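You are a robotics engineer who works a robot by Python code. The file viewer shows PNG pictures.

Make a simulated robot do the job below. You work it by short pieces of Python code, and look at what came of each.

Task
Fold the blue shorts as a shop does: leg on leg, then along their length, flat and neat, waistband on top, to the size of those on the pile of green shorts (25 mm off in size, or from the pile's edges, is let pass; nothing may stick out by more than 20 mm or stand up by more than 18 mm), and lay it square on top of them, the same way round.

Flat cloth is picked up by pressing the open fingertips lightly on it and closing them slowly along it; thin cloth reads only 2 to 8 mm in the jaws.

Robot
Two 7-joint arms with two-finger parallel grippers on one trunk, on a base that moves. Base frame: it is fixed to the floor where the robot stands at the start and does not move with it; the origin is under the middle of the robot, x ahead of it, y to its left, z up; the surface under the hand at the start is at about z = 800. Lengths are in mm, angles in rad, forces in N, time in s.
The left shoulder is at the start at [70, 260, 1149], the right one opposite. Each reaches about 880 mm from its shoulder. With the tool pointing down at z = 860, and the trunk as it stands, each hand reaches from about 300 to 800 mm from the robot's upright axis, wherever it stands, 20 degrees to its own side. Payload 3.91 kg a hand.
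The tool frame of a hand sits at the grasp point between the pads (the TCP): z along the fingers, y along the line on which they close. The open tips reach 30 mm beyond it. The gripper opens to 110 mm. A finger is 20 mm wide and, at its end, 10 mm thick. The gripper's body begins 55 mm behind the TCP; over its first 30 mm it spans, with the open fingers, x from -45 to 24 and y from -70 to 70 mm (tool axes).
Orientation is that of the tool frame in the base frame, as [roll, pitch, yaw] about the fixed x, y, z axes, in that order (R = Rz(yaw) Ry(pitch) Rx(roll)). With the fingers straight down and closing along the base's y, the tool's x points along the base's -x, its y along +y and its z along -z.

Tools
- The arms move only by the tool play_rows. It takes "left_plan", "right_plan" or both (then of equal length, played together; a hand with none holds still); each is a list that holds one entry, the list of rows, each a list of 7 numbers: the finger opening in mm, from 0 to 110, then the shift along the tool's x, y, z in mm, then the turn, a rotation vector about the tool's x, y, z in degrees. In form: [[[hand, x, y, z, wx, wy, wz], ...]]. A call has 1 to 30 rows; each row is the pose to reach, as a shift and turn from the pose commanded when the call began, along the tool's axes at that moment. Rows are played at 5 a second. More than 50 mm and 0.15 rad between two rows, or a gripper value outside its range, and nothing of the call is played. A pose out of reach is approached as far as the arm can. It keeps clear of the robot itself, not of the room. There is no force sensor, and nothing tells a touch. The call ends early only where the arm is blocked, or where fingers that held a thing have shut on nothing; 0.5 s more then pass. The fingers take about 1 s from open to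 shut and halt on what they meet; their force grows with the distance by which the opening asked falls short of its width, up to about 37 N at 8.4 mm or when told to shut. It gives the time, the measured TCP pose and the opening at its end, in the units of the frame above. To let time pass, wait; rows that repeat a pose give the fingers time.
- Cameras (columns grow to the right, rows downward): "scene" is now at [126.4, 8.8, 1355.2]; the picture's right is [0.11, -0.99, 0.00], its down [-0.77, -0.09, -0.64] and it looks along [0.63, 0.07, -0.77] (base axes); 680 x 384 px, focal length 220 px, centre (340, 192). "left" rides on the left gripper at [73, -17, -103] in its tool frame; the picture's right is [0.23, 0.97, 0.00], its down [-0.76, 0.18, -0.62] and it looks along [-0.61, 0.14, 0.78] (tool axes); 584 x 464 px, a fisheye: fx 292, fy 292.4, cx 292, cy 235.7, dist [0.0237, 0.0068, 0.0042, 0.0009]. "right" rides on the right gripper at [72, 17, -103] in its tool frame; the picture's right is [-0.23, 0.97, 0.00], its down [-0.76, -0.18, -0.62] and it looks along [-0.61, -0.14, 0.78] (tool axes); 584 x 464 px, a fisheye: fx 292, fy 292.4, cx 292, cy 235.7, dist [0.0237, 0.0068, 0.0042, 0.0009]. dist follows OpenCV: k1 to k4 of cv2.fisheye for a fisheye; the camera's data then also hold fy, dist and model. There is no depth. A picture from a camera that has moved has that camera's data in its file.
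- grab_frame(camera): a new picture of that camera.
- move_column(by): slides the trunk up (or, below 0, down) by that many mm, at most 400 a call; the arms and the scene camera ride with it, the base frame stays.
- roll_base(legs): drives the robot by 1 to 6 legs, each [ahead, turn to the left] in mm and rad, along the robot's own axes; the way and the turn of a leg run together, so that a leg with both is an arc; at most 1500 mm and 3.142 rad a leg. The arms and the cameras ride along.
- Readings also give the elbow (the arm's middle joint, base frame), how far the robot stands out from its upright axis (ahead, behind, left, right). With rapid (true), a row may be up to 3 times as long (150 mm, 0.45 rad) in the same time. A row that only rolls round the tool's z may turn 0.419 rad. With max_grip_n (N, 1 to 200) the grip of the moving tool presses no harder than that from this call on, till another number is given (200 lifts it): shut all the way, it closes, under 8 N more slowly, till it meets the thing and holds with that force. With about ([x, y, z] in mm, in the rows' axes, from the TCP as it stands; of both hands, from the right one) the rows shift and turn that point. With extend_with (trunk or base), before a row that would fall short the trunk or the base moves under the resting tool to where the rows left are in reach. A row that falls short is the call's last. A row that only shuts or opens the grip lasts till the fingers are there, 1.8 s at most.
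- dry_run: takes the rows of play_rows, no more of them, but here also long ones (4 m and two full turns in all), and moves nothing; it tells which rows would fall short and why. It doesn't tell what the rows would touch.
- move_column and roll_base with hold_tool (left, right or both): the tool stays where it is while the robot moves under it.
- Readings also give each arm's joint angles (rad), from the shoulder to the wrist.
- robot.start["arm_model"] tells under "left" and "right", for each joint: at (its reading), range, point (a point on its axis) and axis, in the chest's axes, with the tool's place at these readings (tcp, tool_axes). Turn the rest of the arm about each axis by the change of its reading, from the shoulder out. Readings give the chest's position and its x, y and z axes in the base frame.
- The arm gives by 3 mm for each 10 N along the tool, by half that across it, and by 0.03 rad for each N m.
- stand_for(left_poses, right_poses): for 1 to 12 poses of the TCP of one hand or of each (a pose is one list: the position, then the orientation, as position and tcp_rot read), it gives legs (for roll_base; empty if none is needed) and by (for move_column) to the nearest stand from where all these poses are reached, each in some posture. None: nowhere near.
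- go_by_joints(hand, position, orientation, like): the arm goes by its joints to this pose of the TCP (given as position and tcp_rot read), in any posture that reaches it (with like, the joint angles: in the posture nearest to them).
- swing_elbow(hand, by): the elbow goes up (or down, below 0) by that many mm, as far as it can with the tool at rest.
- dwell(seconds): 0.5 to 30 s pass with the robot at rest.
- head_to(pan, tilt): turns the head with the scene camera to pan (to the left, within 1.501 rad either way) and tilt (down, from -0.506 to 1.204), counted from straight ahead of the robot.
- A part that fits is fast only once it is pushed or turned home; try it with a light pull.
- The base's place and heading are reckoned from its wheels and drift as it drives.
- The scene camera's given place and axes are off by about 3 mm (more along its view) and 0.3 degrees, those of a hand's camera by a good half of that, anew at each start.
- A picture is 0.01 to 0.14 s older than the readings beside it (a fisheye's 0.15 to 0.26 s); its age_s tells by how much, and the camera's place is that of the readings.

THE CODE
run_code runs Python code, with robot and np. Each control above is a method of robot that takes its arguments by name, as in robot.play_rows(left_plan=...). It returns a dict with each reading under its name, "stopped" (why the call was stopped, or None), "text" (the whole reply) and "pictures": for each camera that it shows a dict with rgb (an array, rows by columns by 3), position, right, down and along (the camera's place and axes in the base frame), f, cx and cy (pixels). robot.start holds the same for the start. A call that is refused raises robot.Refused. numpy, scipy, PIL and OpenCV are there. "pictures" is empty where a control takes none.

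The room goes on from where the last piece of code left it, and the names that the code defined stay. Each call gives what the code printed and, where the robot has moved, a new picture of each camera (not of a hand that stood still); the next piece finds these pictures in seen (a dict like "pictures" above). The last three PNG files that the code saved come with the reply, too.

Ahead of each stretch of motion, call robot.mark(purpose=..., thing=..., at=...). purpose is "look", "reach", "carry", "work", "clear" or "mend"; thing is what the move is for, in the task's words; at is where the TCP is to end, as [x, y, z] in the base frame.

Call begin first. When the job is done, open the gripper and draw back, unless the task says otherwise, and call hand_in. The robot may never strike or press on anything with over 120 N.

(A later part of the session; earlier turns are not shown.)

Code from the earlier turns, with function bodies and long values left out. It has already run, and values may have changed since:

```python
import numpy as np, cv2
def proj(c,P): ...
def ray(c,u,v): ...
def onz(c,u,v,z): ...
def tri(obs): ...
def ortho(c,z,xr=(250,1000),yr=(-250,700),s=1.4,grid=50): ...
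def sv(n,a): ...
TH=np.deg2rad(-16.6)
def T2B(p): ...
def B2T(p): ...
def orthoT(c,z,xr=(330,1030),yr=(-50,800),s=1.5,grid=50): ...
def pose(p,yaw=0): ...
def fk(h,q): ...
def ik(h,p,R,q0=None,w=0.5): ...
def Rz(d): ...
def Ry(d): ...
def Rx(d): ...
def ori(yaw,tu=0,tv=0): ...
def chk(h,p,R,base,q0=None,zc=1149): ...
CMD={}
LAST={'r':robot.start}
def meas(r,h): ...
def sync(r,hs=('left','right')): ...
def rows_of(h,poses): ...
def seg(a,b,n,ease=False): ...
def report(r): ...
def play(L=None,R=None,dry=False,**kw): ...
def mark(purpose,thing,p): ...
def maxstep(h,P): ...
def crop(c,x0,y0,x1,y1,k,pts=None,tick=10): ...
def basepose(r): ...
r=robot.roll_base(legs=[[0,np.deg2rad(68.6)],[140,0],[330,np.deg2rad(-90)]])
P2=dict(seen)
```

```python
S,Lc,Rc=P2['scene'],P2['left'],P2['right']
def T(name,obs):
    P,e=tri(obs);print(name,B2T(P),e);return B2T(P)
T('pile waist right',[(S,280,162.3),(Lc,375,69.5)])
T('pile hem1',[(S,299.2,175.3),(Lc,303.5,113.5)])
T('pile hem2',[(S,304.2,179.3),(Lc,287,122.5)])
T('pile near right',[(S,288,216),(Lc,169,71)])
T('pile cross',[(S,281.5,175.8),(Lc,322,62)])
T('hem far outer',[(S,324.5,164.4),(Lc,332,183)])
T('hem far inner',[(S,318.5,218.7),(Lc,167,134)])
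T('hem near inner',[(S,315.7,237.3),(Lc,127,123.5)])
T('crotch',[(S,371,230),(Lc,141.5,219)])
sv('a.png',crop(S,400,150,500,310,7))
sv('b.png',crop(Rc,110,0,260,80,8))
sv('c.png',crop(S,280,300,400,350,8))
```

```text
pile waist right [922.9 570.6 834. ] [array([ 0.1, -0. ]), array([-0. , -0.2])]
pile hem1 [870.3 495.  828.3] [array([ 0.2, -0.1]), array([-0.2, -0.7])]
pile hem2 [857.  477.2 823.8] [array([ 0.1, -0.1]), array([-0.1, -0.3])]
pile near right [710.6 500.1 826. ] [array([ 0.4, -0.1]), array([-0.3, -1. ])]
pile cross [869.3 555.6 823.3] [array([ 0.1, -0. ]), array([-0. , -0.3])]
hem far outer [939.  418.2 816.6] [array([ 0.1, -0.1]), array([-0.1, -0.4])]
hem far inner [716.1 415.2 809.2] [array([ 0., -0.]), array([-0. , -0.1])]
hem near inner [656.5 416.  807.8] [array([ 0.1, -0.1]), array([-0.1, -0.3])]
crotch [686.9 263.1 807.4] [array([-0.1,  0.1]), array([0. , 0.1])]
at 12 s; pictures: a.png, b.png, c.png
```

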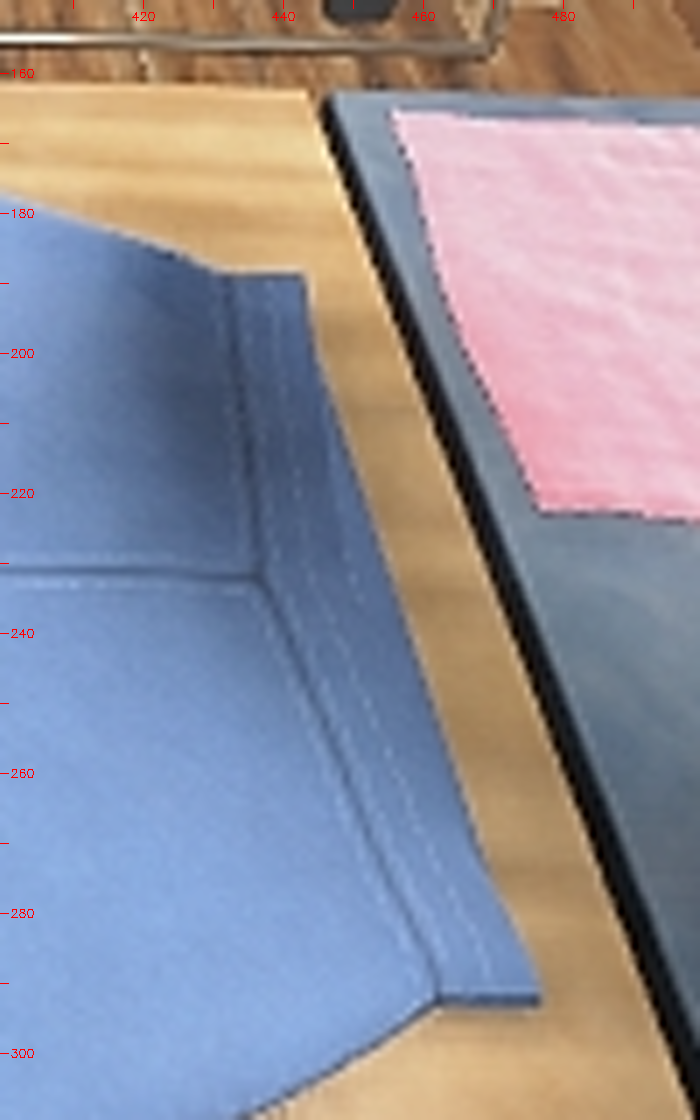

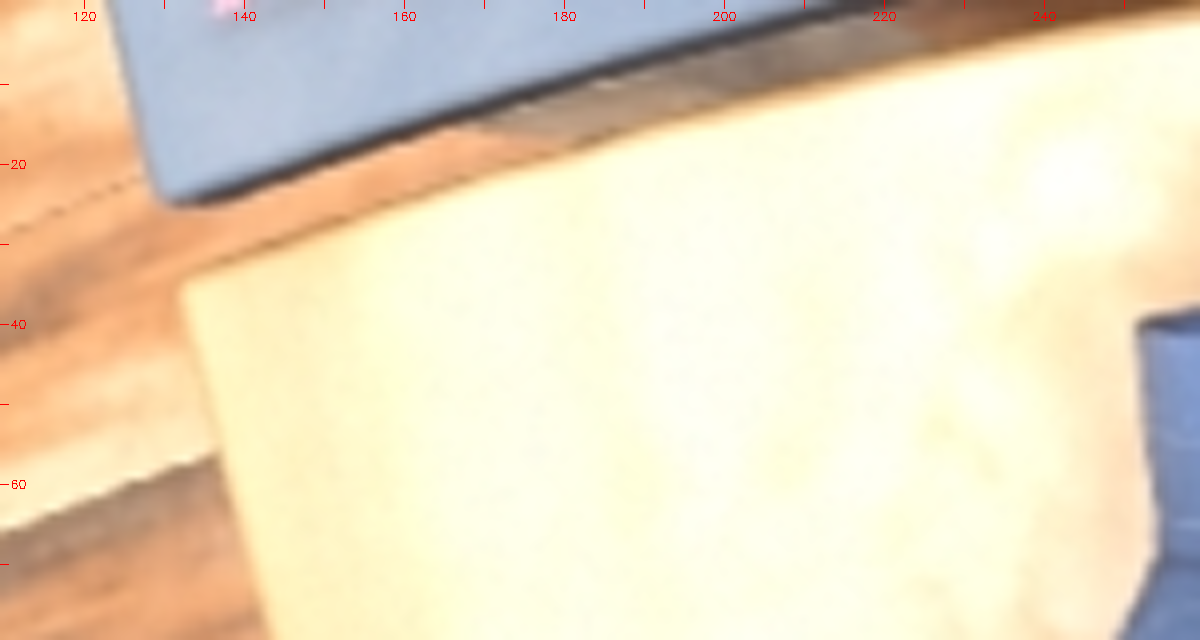

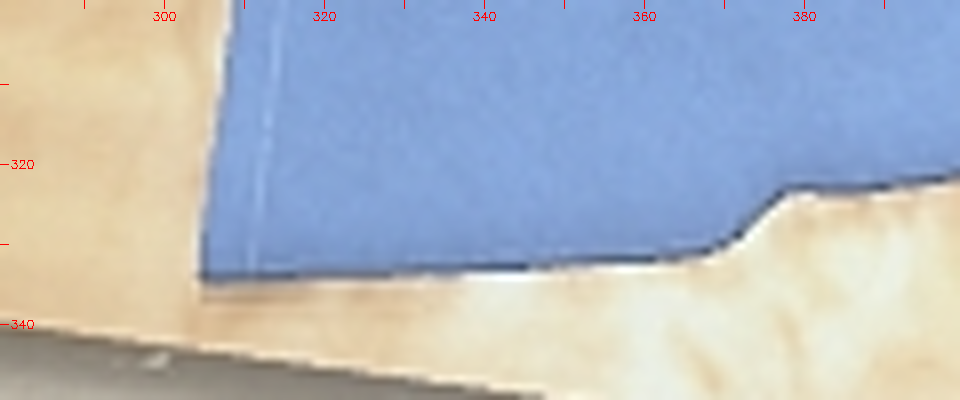

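```python
T('table far right',[(S,443.3,162),(Rc,132,35)])
T('waist far',[(S,443,188.4),(Rc,251.7,39.5)])
T('waist near',[(S,476.8,292.3),(Rc,513,38)])
T('T seam',[(S,436.7,232),(Rc,396,73)])
T('band far in',[(S,431.5,188.2),(Rc,254.5,69.5)])
T('hem near outer',[(S,304.5,334.7),(Lc,6,103)])
for uv in [(238,162),(214.5,212),(219,214.5),(232,170)]: print(B2T(onz(S,*uv,830)))
sv('a.png',crop(Lc,0,80,140,160,8))
```

```text
table far right [993.2 -20.1 795.7] [array([0.6, 0.4]), array([-1. ,  1.9])]
waist far [848.9  21.8 811.7] [array([0.7, 0.4]), array([-1.1,  1.9])]
waist near [531.2  19.6 810.2] [array([1.6, 0.5]), array([-1.5,  1.8])]
T seam [689.9  74.6 804.7] [array([1.2, 0.6]), array([-1.5,  2.2])]
band far in [851.9  56.5 806.7] [array([0.7, 0.5]), array([-1.1,  1.9])]
hem near outer [429.2 411.2 810. ] [array([ 0.5, -0.2]), array([-0.3, -0.6])]
[921.2 719.5 830. ]
[710.4 714.4 830. ]
[702.6 698.  830. ]
[881.3 726.1 830. ]
at 12 s; pictures: a.png
```

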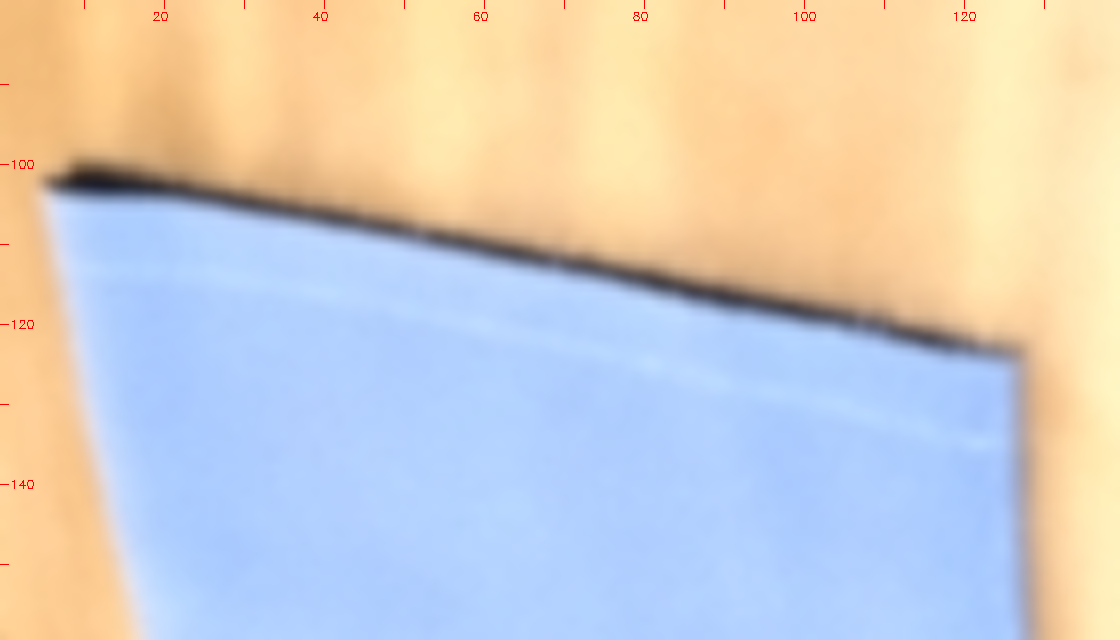

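```python
L=seg(CMD['left'],(np.array([929,400,872.]),ori(-90),46),9,True)
R_=seg(CMD['right'],(np.array([838,39,872.]),ori(90),46),9,True)
print(maxstep('left',L),maxstep('right',R_))
play(L,R_,dry=True)
mark('reach','blue shorts',[929,400,830])
r=play(L,R_)
```

```text
(np.float64(30.1), 0.015) (np.float64(26.0), 0.015)
every row is in reach
t 15.1 stopped None base [330.2, 251.0, -0.356] chest [328.5, 250.6, 1150.4]
left [928.6 400.2 872.6] cmd [929. 400. 872.] angerr 0.3 gap 45.0 [1.716, -0.122, -2.358, 0.689, -1.1, 0.696, 0.988] elbow [ 697.  498. 1182.]
right [837.4  39.  871.8] cmd [838.  39. 872.] angerr 0.3 gap 45.0 [1.826, 0.391, -2.187, 1.368, -1.101, 0.33, 0.918] elbow [ 641.  -73. 1224.]
at 15 s; pictures: scene, right, left
```

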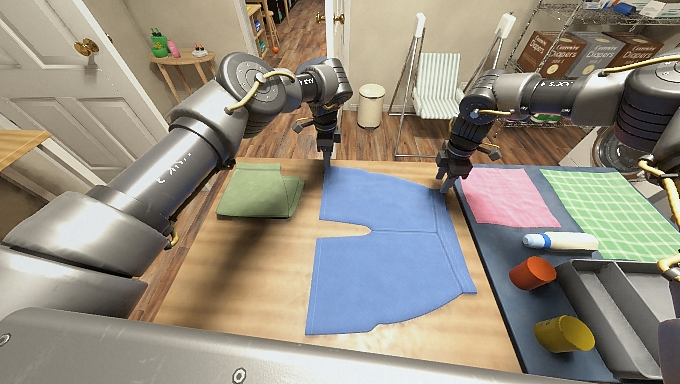

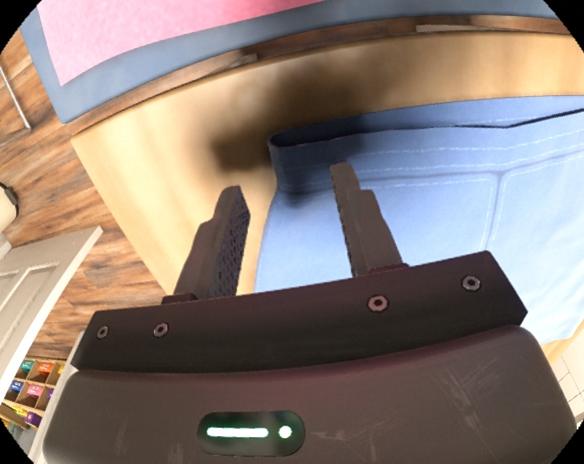

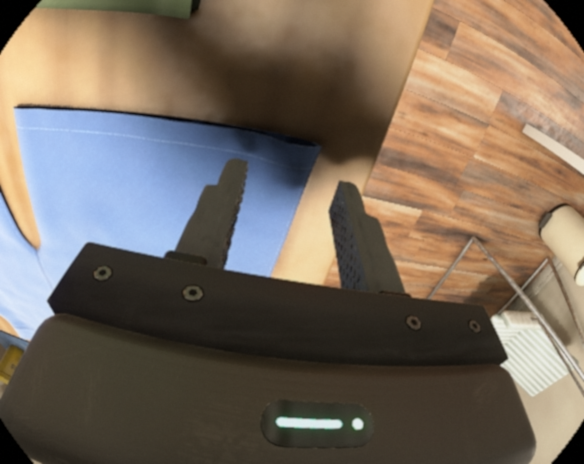

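```python
P3=dict(seen)
def tipspts(h,r=None):
    r=r or LAST['r'];p,R=meas(r,h);g=r[h+'_finger_gap']
    return [T2B(p+R@[x,s*g/2,30]) for s in (-1,1) for x in (-10,10)]
sv('a.png',crop(P3['left'],200,100,400,230,6,tipspts('left')))
sv('b.png',crop(P3['right'],200,100,400,230,6,tipspts('right')))
sv('c.png',crop(P3['right'],40,90,140,170,8))
T('table far right',[(P2['right'],132,35),(P3['right'],71,137)])
T('T seam',[(P2['right'],396,73),(P3['right'],501,172)])
T('hem far inner',[(P2['left'],167,134),(P3['left'],15,107)])
T('hem far outer',[(P2['left'],332,183),(P3['left'],320,147)])
T('waist far',[(P2['right'],251.7,39.5),(P3['right'],268,143)])
```

```text
table far right [991.4 -22.3 795.8] [array([-0.2, -0.2]), array([0.4, 0.3])]
T seam [689.4  71.  809.5] [array([ 0.2, -0.2]), array([-0.3,  0.2])]
hem far inner [714.2 412.2 803.7] [array([-0.1,  0.3]), array([ 0.1, -0.5])]
hem far outer [944.4 410.7 801.2] [array([-0.,  0.]), array([ 0., -0.])]
waist far [846.4  20.  818.5] [array([ 0.1, -0. ]), array([-0.3,  0. ])]
at 15 s; pictures: a.png, b.png, c.png
```

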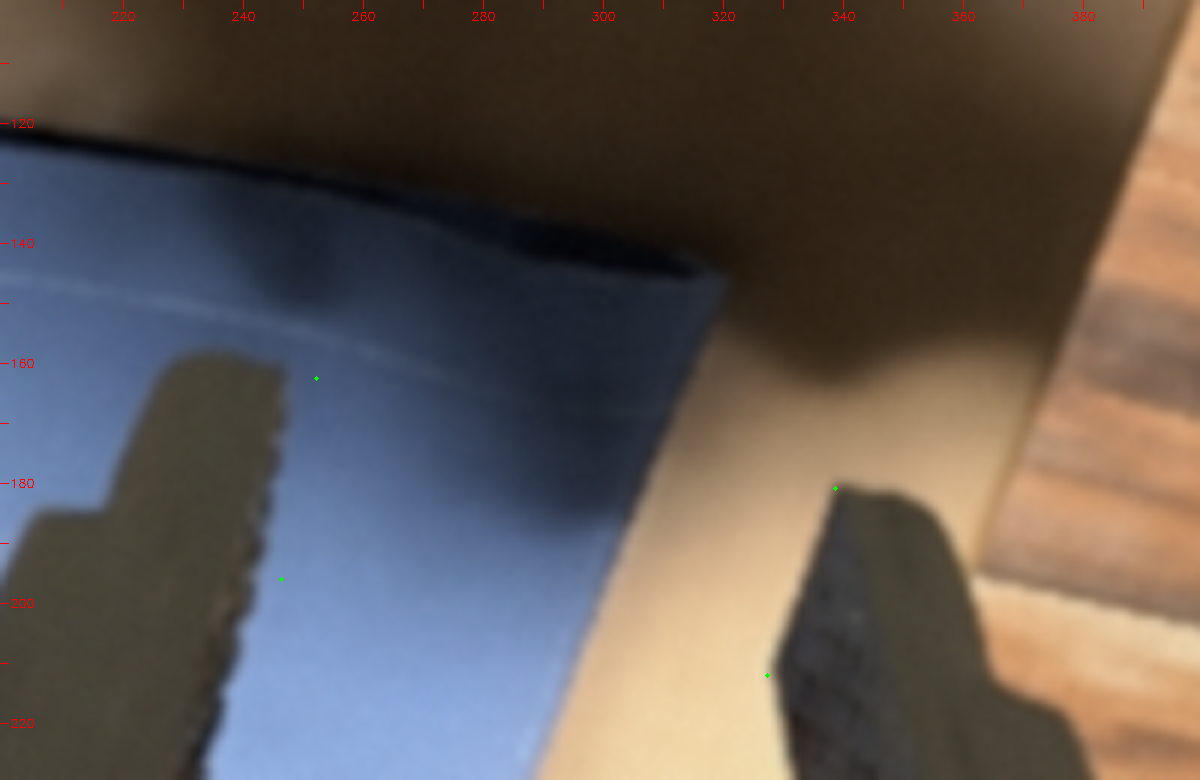

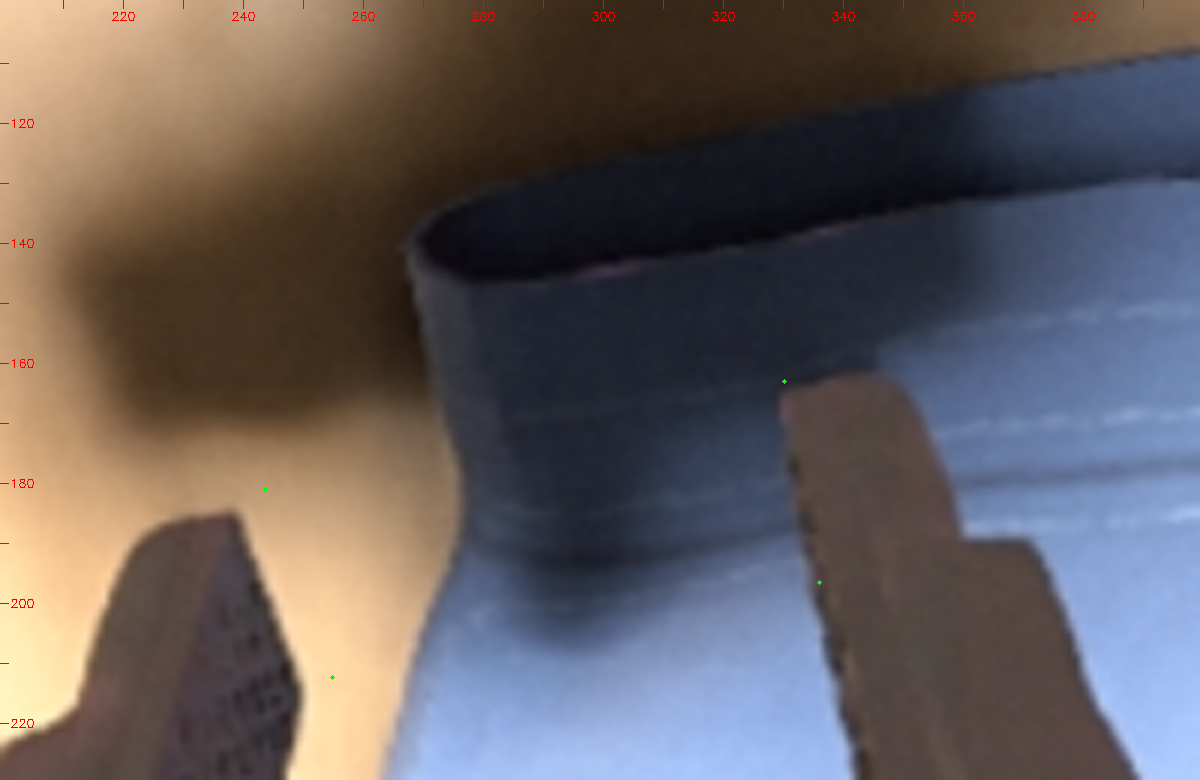

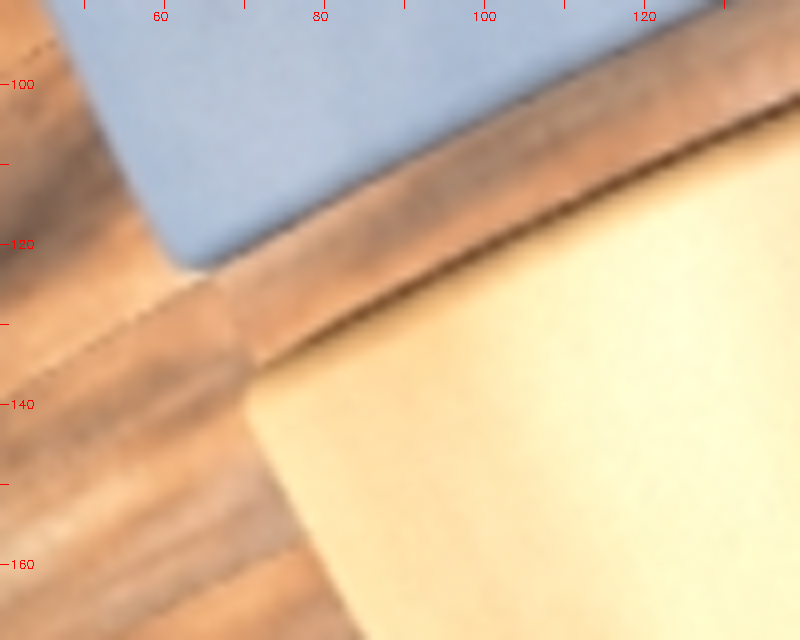

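```python
def P_(u,v,z,R,g): return (np.array([u,v,z],float),R,float(g))
L=[P_(930,398,z,ori(-90),46) for z in (856,842,834,830)]
R_=[P_(837,39,z,ori(90),46) for z in (856,842,834,830)]
r=play(L,R_)
```

```text
t 16.2 stopped None base [330.2, 251.0, -0.356] chest [327.3, 251.4, 1150.7]
left [929.1 398.8 832.9] cmd [930. 398. 830.] angerr 0.4 gap 45.0 [1.628, -0.152, -2.4, 0.607, -1.049, 0.698, 0.99] elbow [ 696.  488. 1149.]
right [836.   39.2 833.7] cmd [837.  39. 830.] angerr 0.3 gap 45.0 [1.749, 0.384, -2.19, 1.333, -1.061, 0.284, 0.908] elbow [ 646.  -70. 1197.]
at 16 s; pictures: scene, right, left
```

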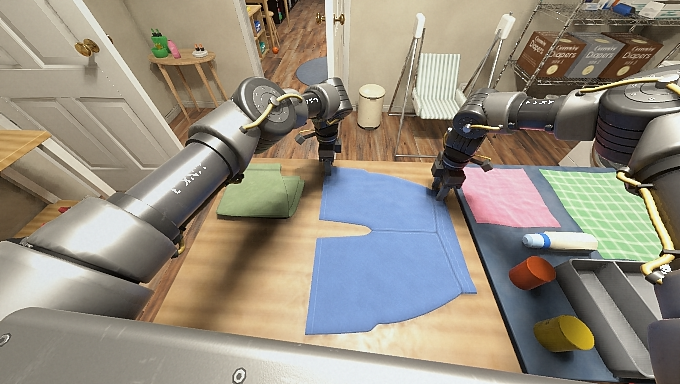

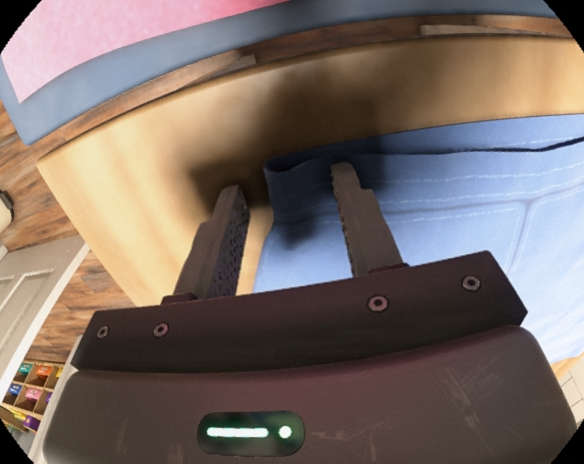

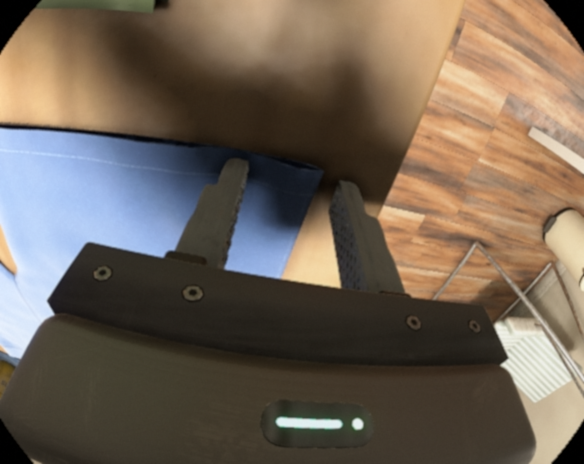

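```python
gs=[40,34,28,22,16,10,4,0,0,0];sh=[0,2,5,8,11,14,16,16,16,16]
L=[P_(930-s,398,830.5,ori(-90),g) for s,g in zip(sh,gs)]
R_=[P_(837-s,39,831,ori(90),g) for s,g in zip(sh,gs)]
mark('work','blue shorts',[914,398,830])
r=play(L,R_)
```

```text
t 23.6 stopped None base [330.2, 251.0, -0.356] chest [327.8, 251.2, 1150.5]
left [913.6 397.8 833.3] cmd [914.  398.  830.5] angerr 0.4 gap 6.0 [1.66, -0.082, -2.278, 0.777, -1.082, 0.553, 1.028] elbow [ 700.  510. 1164.]
right [821.6  40.1 834. ] cmd [821.  39. 831.] angerr 0.3 gap 6.0 [1.758, 0.415, -2.175, 1.419, -1.07, 0.241, 0.951] elbow [ 641.  -81. 1199.]
at 24 s; pictures: scene, right, left
```

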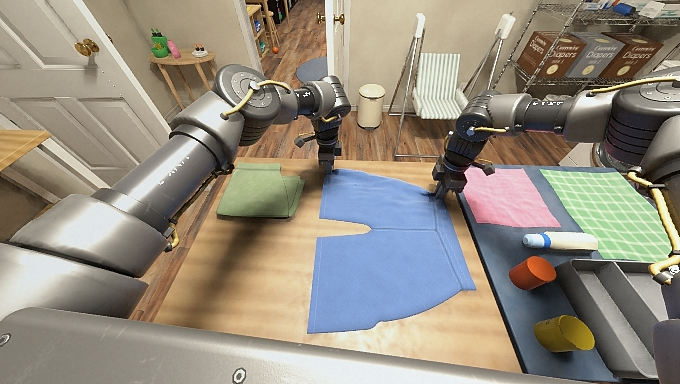

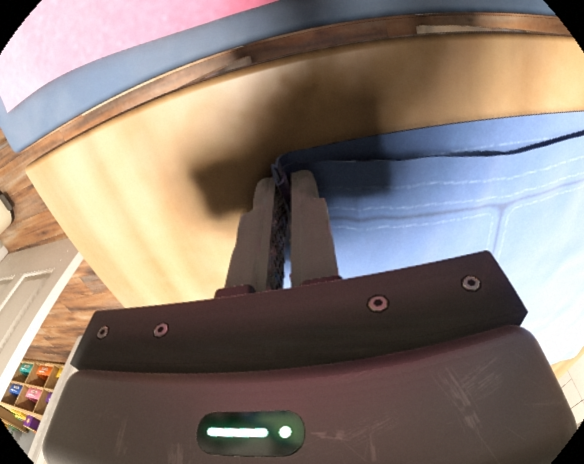

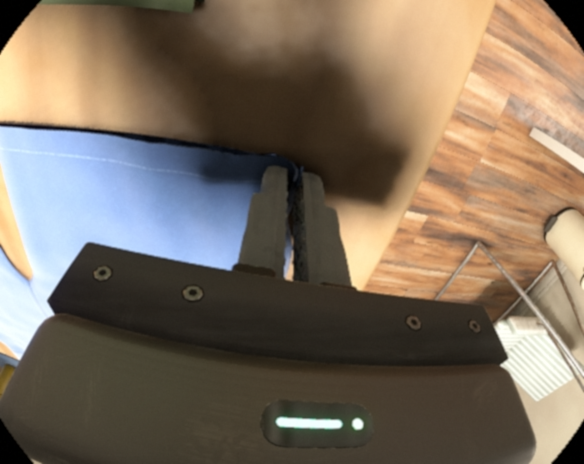

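```python
P4=dict(seen)
def bright(a,g=.6): return (255*(a/255.)**g).astype(np.uint8)
sv('a.png',bright(crop(P4['left'],230,120,360,250,8)))
sv('b.png',bright(crop(P4['right'],220,120,350,250,8)))
sv('c.png',orthoT(P4['scene'],808))
```

```text
at 24 s; pictures: a.png, b.png, c.png
```

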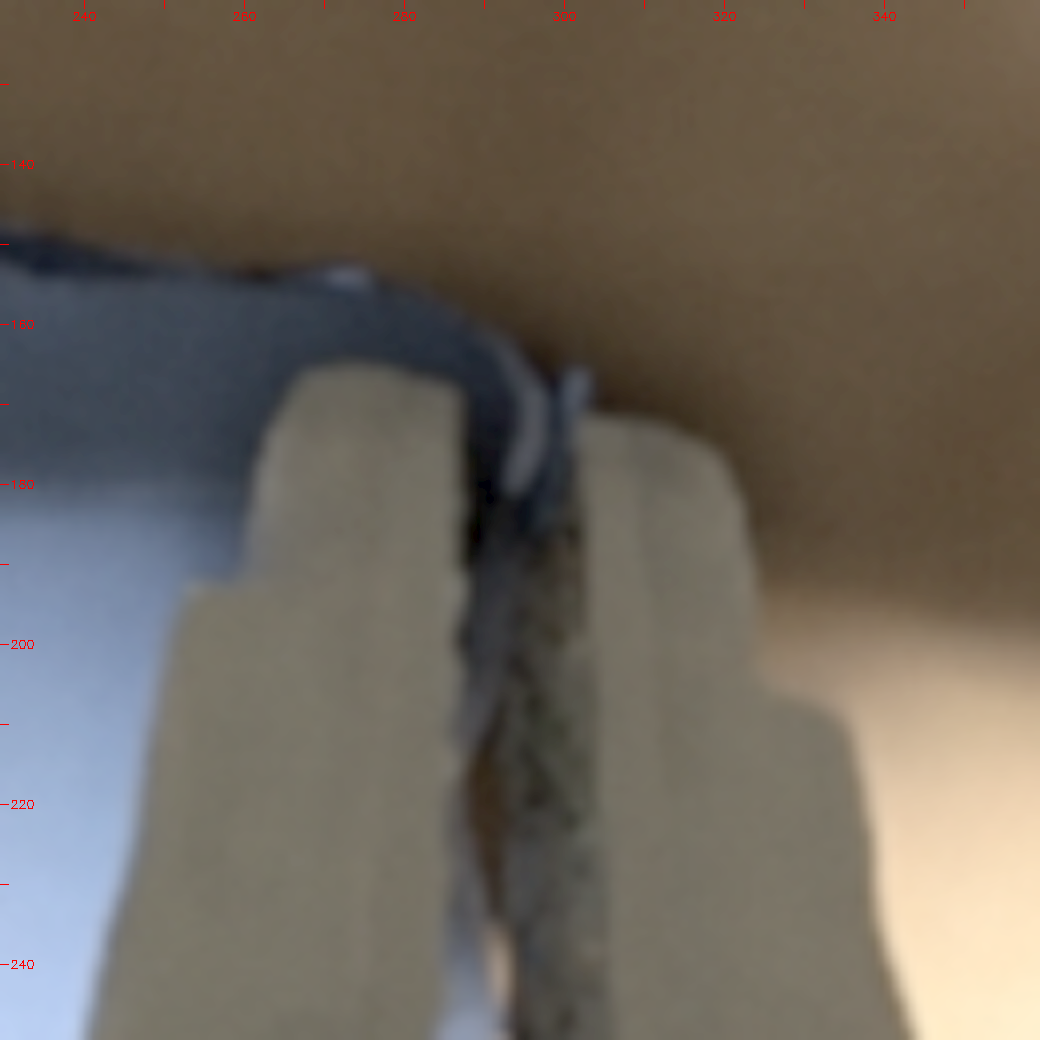

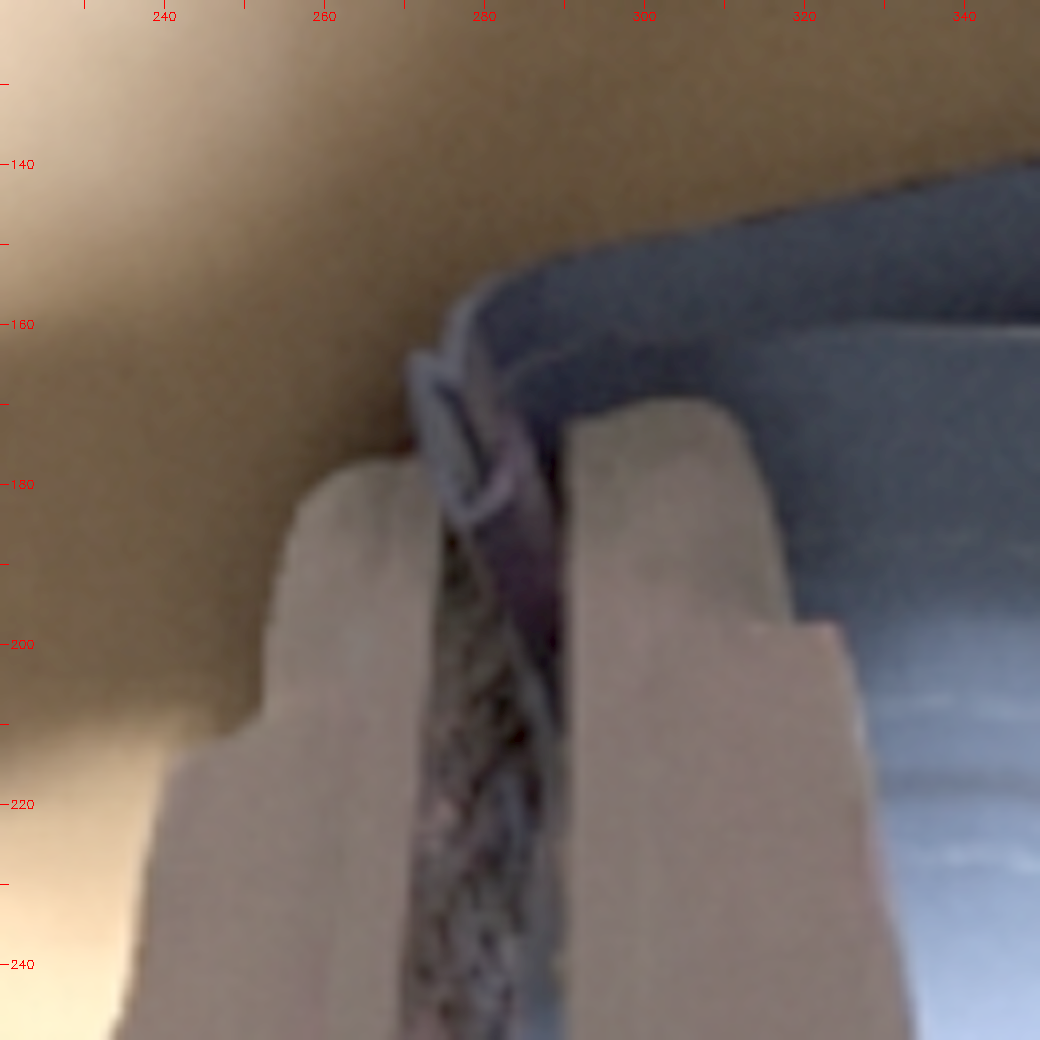

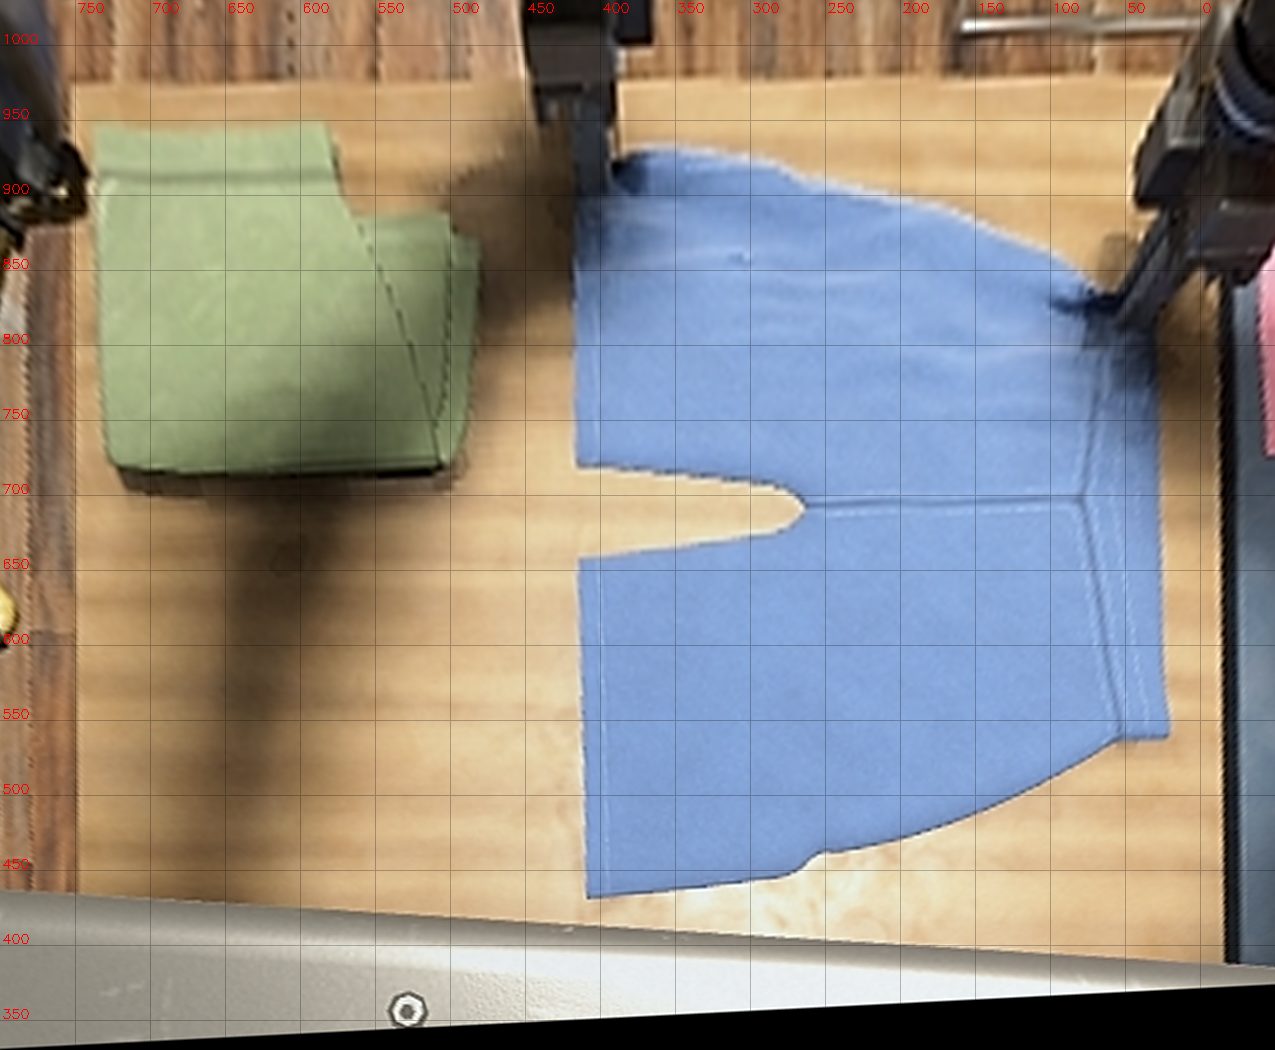

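```python
np.set_printoptions(precision=2,suppress=True)
def tipP(u,v,z,R,g): return (np.array([u,v,z],float)-30*R[:,2],R,float(g))
qL=np.array(LAST['r']['left_joint angles']);qR=np.array(LAST['r']['right_joint angles'])
for u0,zc in [(95,1149),(95,1270),(45,1149),(15,1149),(-5,1149)]:
    base=(u0,335+(245-u0)*.066,-3.8)
    print(base,zc)
    for t in (35,50):
        p,R,_=tipP(462,394,818,ori(-90,t),0);chk('left',p,R,base,qL,zc)
    p,R,_=tipP(570,37,818,ori(90,50),0);chk('right',p,R,base,qR,zc)
    chk('left',[675,243,832],ori(-180),base,qL,zc);chk('right',[480,243,832],ori(0),base,qR,zc)
```

```text
(95, 344.9, -3.8) 1149
left [445. 394. 843.] (95, 344.9, -3.8) err 21.2 [ 1.83 -0.37 -2.2   2.46 -1.44 -0.55  2.93]
left [439. 394. 837.] (95, 344.9, -3.8) err 20.0 [-0.07 -0.13 -0.45  2.48 -1.44 -1.98  0.08]
right [547.  37. 837.] (95, 344.9, -3.8) err 0.0 [ 1.28  1.01 -1.85  2.38 -0.52 -1.24  0.61]
left [675 243 832] (95, 344.9, -3.8) err 0.0 [ 1.71 -0.37 -2.3   0.88 -1.    0.58 -0.13]
right [480 243 832] (95, 344.9, -3.8) err 0.0 [ 1.82  0.08 -2.13  2.11 -0.99 -0.04 -2.83]
(95, 344.9, -3.8) 1270
left [445. 394. 843.] (95, 344.9, -3.8) err 0.0 [ 0.7   0.37 -1.76  2.19  0.11 -1.85  0.12]
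left [439. 394. 837.] (95, 344.9, -3.8) err 0.0 [ 0.89  0.24 -2.08  2.14 -0.19 -1.98  0.72]
right [547.  37. 837.] (95, 344.9, -3.8) err 0.0 [ 1.1   0.83 -2.33  2.07  0.83 -1.08 -0.31]
left [675 243 832] (95, 344.9, -3.8) err 12.2 [ 1.39 -0.37 -2.21  0.63 -1.02  0.33 -0.34]
right [480 243 832] (95, 344.9, -3.8) err 0.0 [ 1.61 -0.01 -2.35  1.9  -0.81 -0.2  -2.96]
(45, 348.2, -3.8) 1149
left [445. 394. 843.] (45, 348.2, -3.8) err 0.0 [ 1.86 -0.37 -2.28  2.36 -1.38 -0.59  2.84]
left [439. 394. 837.] (45, 348.2, -3.8) err 8.8 [ 0.03 -0.16 -0.4   2.4  -1.44 -1.98  0.06]
right [547.  37. 837.] (45, 348.2, -3.8) err 0.0 [ 1.55  0.89 -2.15  2.24 -0.4  -1.11  0.69]
left [675 243 832] (45, 348.2, -3.8) err 18.6 [ 1.68 -0.37 -2.4   0.74 -0.89  0.66 -0.17]
right [480 243 832] (45, 348.2, -3.8) err 0.0 [ 1.88  0.06 -2.23  1.95 -0.87  0.07 -2.97]
(15, 350.18, -3.8) 1149
left [445. 394. 843.] (15, 350.18, -3.8) err 0.0 [ 1.86 -0.28 -2.28  2.27 -1.3  -0.6   2.63]
left [439. 394. 837.] (15, 350.18, -3.8) err 4.0 [ 0.88  0.36 -1.62  2.31 -0.02 -1.98  0.1 ]
right [547.  37. 837.] (15, 350.18, -3.8) err 0.0 [ 1.6   0.84 -2.19  2.14 -0.39 -1.02  0.72]
left [675 243 832] (15, 350.18, -3.8) err 30.5 [ 1.68 -0.37 -2.54  0.69 -0.7   0.75 -0.08]
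right [480 243 832] (15, 350.18, -3.8) err 0.0 [ 1.99 -0.05 -2.47  1.86 -0.59  0.19 -2.97]
(-5, 351.5, -3.8) 1149
left [445. 394. 843.] (-5, 351.5, -3.8) err 0.0 [ 1.85 -0.21 -2.27  2.21 -1.28 -0.6   2.5 ]
left [439. 394. 837.] (-5, 351.5, -3.8) err 0.0 [ 0.93  0.36 -1.65  2.26  0.08 -1.95  0.04]
right [547.  37. 837.] (-5, 351.5, -3.8) err 0.0 [ 1.63  0.81 -2.21  2.08 -0.39 -0.97  0.73]
left [675 243 832] (-5, 351.5, -3.8) err 39.0 [ 1.65 -0.37 -2.54  0.62 -0.71  0.75 -0.12]
right [480 243 832] (-5, 351.5, -3.8) err 2.7 [ 1.53  0.2  -1.7   1.67 -1.44 -0.04  2.97]
at 24 s; pictures: none, as the robot has not moved
```

```python
for base,zc in [((20,375,-19),1149),((40,375,-19),1149),((40,375,-24),1149),((40,375,-19),1220)]:
    print(base,zc)
    for t in (35,50):
        p,R,_=tipP(462,394,818,ori(-90,t),0);chk('left',p,R,base,qL,zc)
    p,R,_=tipP(570,37,818,ori(90,50),0);chk('right',p,R,base,qR,zc)
    chk('left',[675,243,832],ori(-180),base,qL,zc);chk('right',[480,243,832],ori(0),base,qR,zc)
```

```text
(20, 375, -19) 1149
left [445. 394. 843.] (20, 375, -19) err 8.1 [ 1.98 -0.37 -2.54  2.44 -1.09 -0.59  2.97]
left [439. 394. 837.] (20, 375, -19) err 14.8 [-0.02 -0.16 -0.15  2.48 -1.44 -1.98  0.05]
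right [547.  37. 837.] (20, 375, -19) err 0.0 [ 1.62  0.53 -2.18  1.92 -0.35 -0.82  0.66]
left [675 243 832] (20, 375, -19) err 0.0 [ 1.74 -0.14 -2.54  0.9  -0.79  0.7   0.01]
right [480 243 832] (20, 375, -19) err 0.0 [ 1.61 -0.08 -1.82  1.51 -1.32  0.05  2.83]
(40, 375, -19) 1149
left [445. 394. 843.] (40, 375, -19) err 17.5 [ 1.98 -0.37 -2.5   2.46 -1.09 -0.57  2.97]
left [439. 394. 837.] (40, 375, -19) err 24.5 [-0.05 -0.13 -0.2   2.48 -1.44 -1.98  0.11]
right [547.  37. 837.] (40, 375, -19) err 0.0 [ 1.61  0.57 -2.17  1.99 -0.35 -0.87  0.65]
left [675 243 832] (40, 375, -19) err 0.0 [ 1.79 -0.13 -2.54  1.04 -0.73  0.64  0.11]
right [480 243 832] (40, 375, -19) err 0.0 [ 1.62 -0.06 -1.83  1.61 -1.31  0.04  2.91]
(40, 375, -24) 1149
left [445. 394. 843.] (40, 375, -24) err 29.1 [ 1.98 -0.32 -2.54  2.48 -1.04 -0.53  2.97]
left [439. 394. 837.] (40, 375, -24) err 37.5 [-0.06 -0.07 -0.16  2.48 -1.44 -1.98  0.19]
right [547.  37. 837.] (40, 375, -24) err 0.0 [ 1.61  0.45 -2.16  1.9  -0.35 -0.81  0.65]
left [675 243 832] (40, 375, -24) err 0.0 [ 1.82  0.02 -2.49  1.19 -0.76  0.54  0.13]
right [480 243 832] (40, 375, -24) err 0.0 [ 1.61 -0.16 -1.81  1.5  -1.32  0.05  2.81]
(40, 375, -19) 1220
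left [445. 394. 843.] (40, 375, -19) err 16.8 [ 1.62 -0.24 -2.44  2.3  -1.44 -0.67  2.97]
left [439. 394. 837.] (40, 375, -19) err 19.2 [ 0.93  0.48 -1.95  2.3  -0.02 -1.98  0.58]
right [547.  37. 837.] (40, 375, -19) err 0.0 [ 1.5   0.5  -2.32  1.85 -0.04 -0.87  0.49]
left [675 243 832] (40, 375, -19) err 0.0 [ 1.62 -0.15 -2.54  0.89 -0.74  0.59  0.04]
right [480 243 832] (40, 375, -19) err 0.0 [ 1.46 -0.07 -1.87  1.5  -1.27 -0.09  2.82]
at 24 s; pictures: none, as the robot has not moved
```

```python
def arcposes(h,angs):
    o=[]
    for a in angs:
        s=np.sin(np.deg2rad(a));c=np.cos(np.deg2rad(a))
        if h=='left': R0,uc,v,yaw=224,690,398,-90
        else: R0,uc,v,yaw=125,696,39,90
        Rr=R0*(1-0.07*s)
        o.append(tipP(uc+Rr*c,v,803+Rr*s+3*s,ori(yaw,25*a/90),0))
    return o
angs=[3,7,12,18,25,32,39,46,53,60,67,74,80,85,88,90]
L=arcposes('left',angs);R_=arcposes('right',angs)
print(maxstep('left',L),maxstep('right',R_))
d=play(L,R_,dry=True)
if 'every row' in d['text']:
    mark('work','blue shorts',L[-1][0]);r=play(L,R_)
```

```text
(np.float64(27.4), 0.034) (np.float64(15.6), 0.034)
every row is in reach
t 27.3 stopped None base [330.2, 251.0, -0.356] chest [328.5, 250.8, 1150.2]
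left [ 676.6  398.5 1041.8] cmd [ 677.3  398.  1041.5] angerr 0.2 gap 2.7 [2.292, 0.154, -1.848, 2.337, -1.232, 0.059, 2.211] elbow [ 621.  599. 1394.]
right [682.9  39.4 949.2] cmd [683.3  39.  949.4] angerr 0.2 gap 4.2 [2.079, 0.71, -2.094, 2.435, -1.182, -0.323, 1.585] elbow [ 555. -174. 1284.]
at 27 s; pictures: scene, right, left
```

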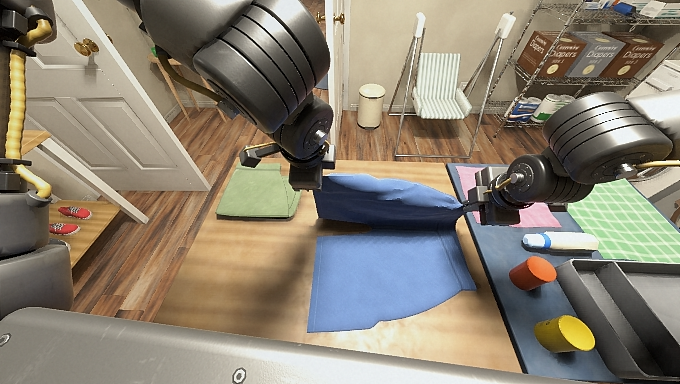

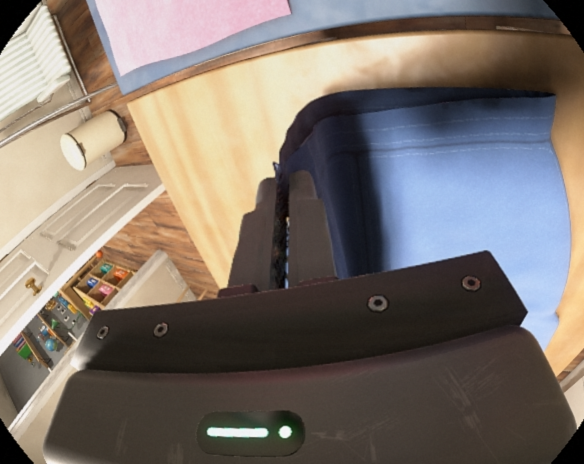

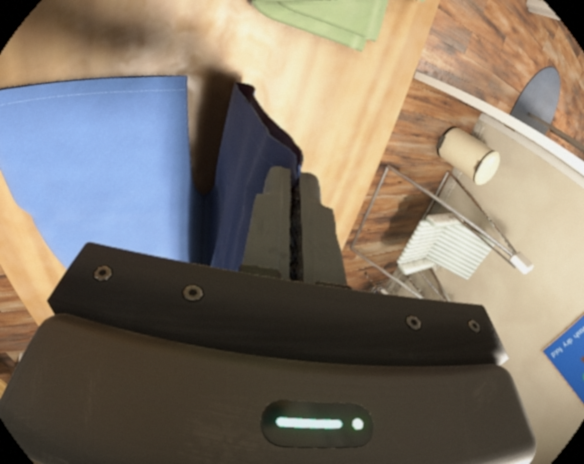

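```python
P5=dict(seen)
mark('work','blue shorts',CMD['left'][0])
r=robot.roll_base(legs=[[-245,np.deg2rad(9)]],hold_tool='both')
LAST['r']=r;report(r);print(basepose(r));sync(r)
```

```text
t 33.8 stopped None base [93.8, 319.8, -0.202] chest [93.4, 317.4, 1149.4]
left [ 677.4  396.4 1041.7] cmd [ 677.3  398.  1041.5] angerr 0.2 gap 2.7 [2.049, -0.113, -2.091, 1.107, -1.072, 0.276, 1.197] elbow [ 388.  557. 1307.]
right [682.2  37.7 949.6] cmd [683.3  39.  949.4] angerr 0.2 gap 4.2 [1.965, 0.684, -2.138, 1.58, -1.012, -0.061, 0.974] elbow [ 402. -114. 1253.]
[ -1.47 333.27   5.03]
at 34 s; pictures: scene
```

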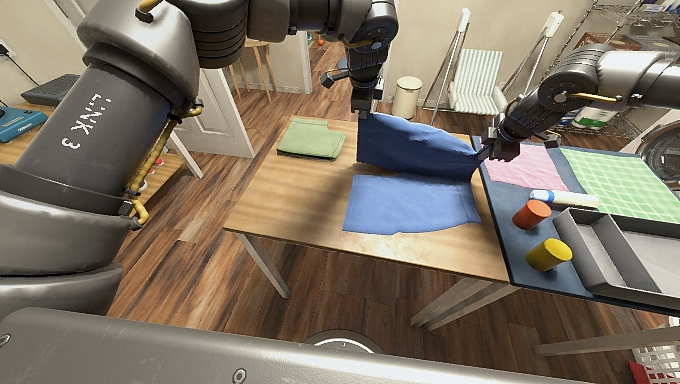

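```python
def grab(*ks): return {k:robot.grab_frame(camera=k)['pictures'][k] for k in (ks or ('scene','left','right'))}
P6=grab()
sv('a.png',orthoT(P6['scene'],808,(330,800),(-50,550),2))
sv('b.png',orthoT(P6['left'],808,(330,800),(-50,550),2))
sv('c.png',orthoT(P6['right'],808,(330,800),(-50,550),2))
```

```text
at 35 s; pictures: a.png, b.png, c.png
```

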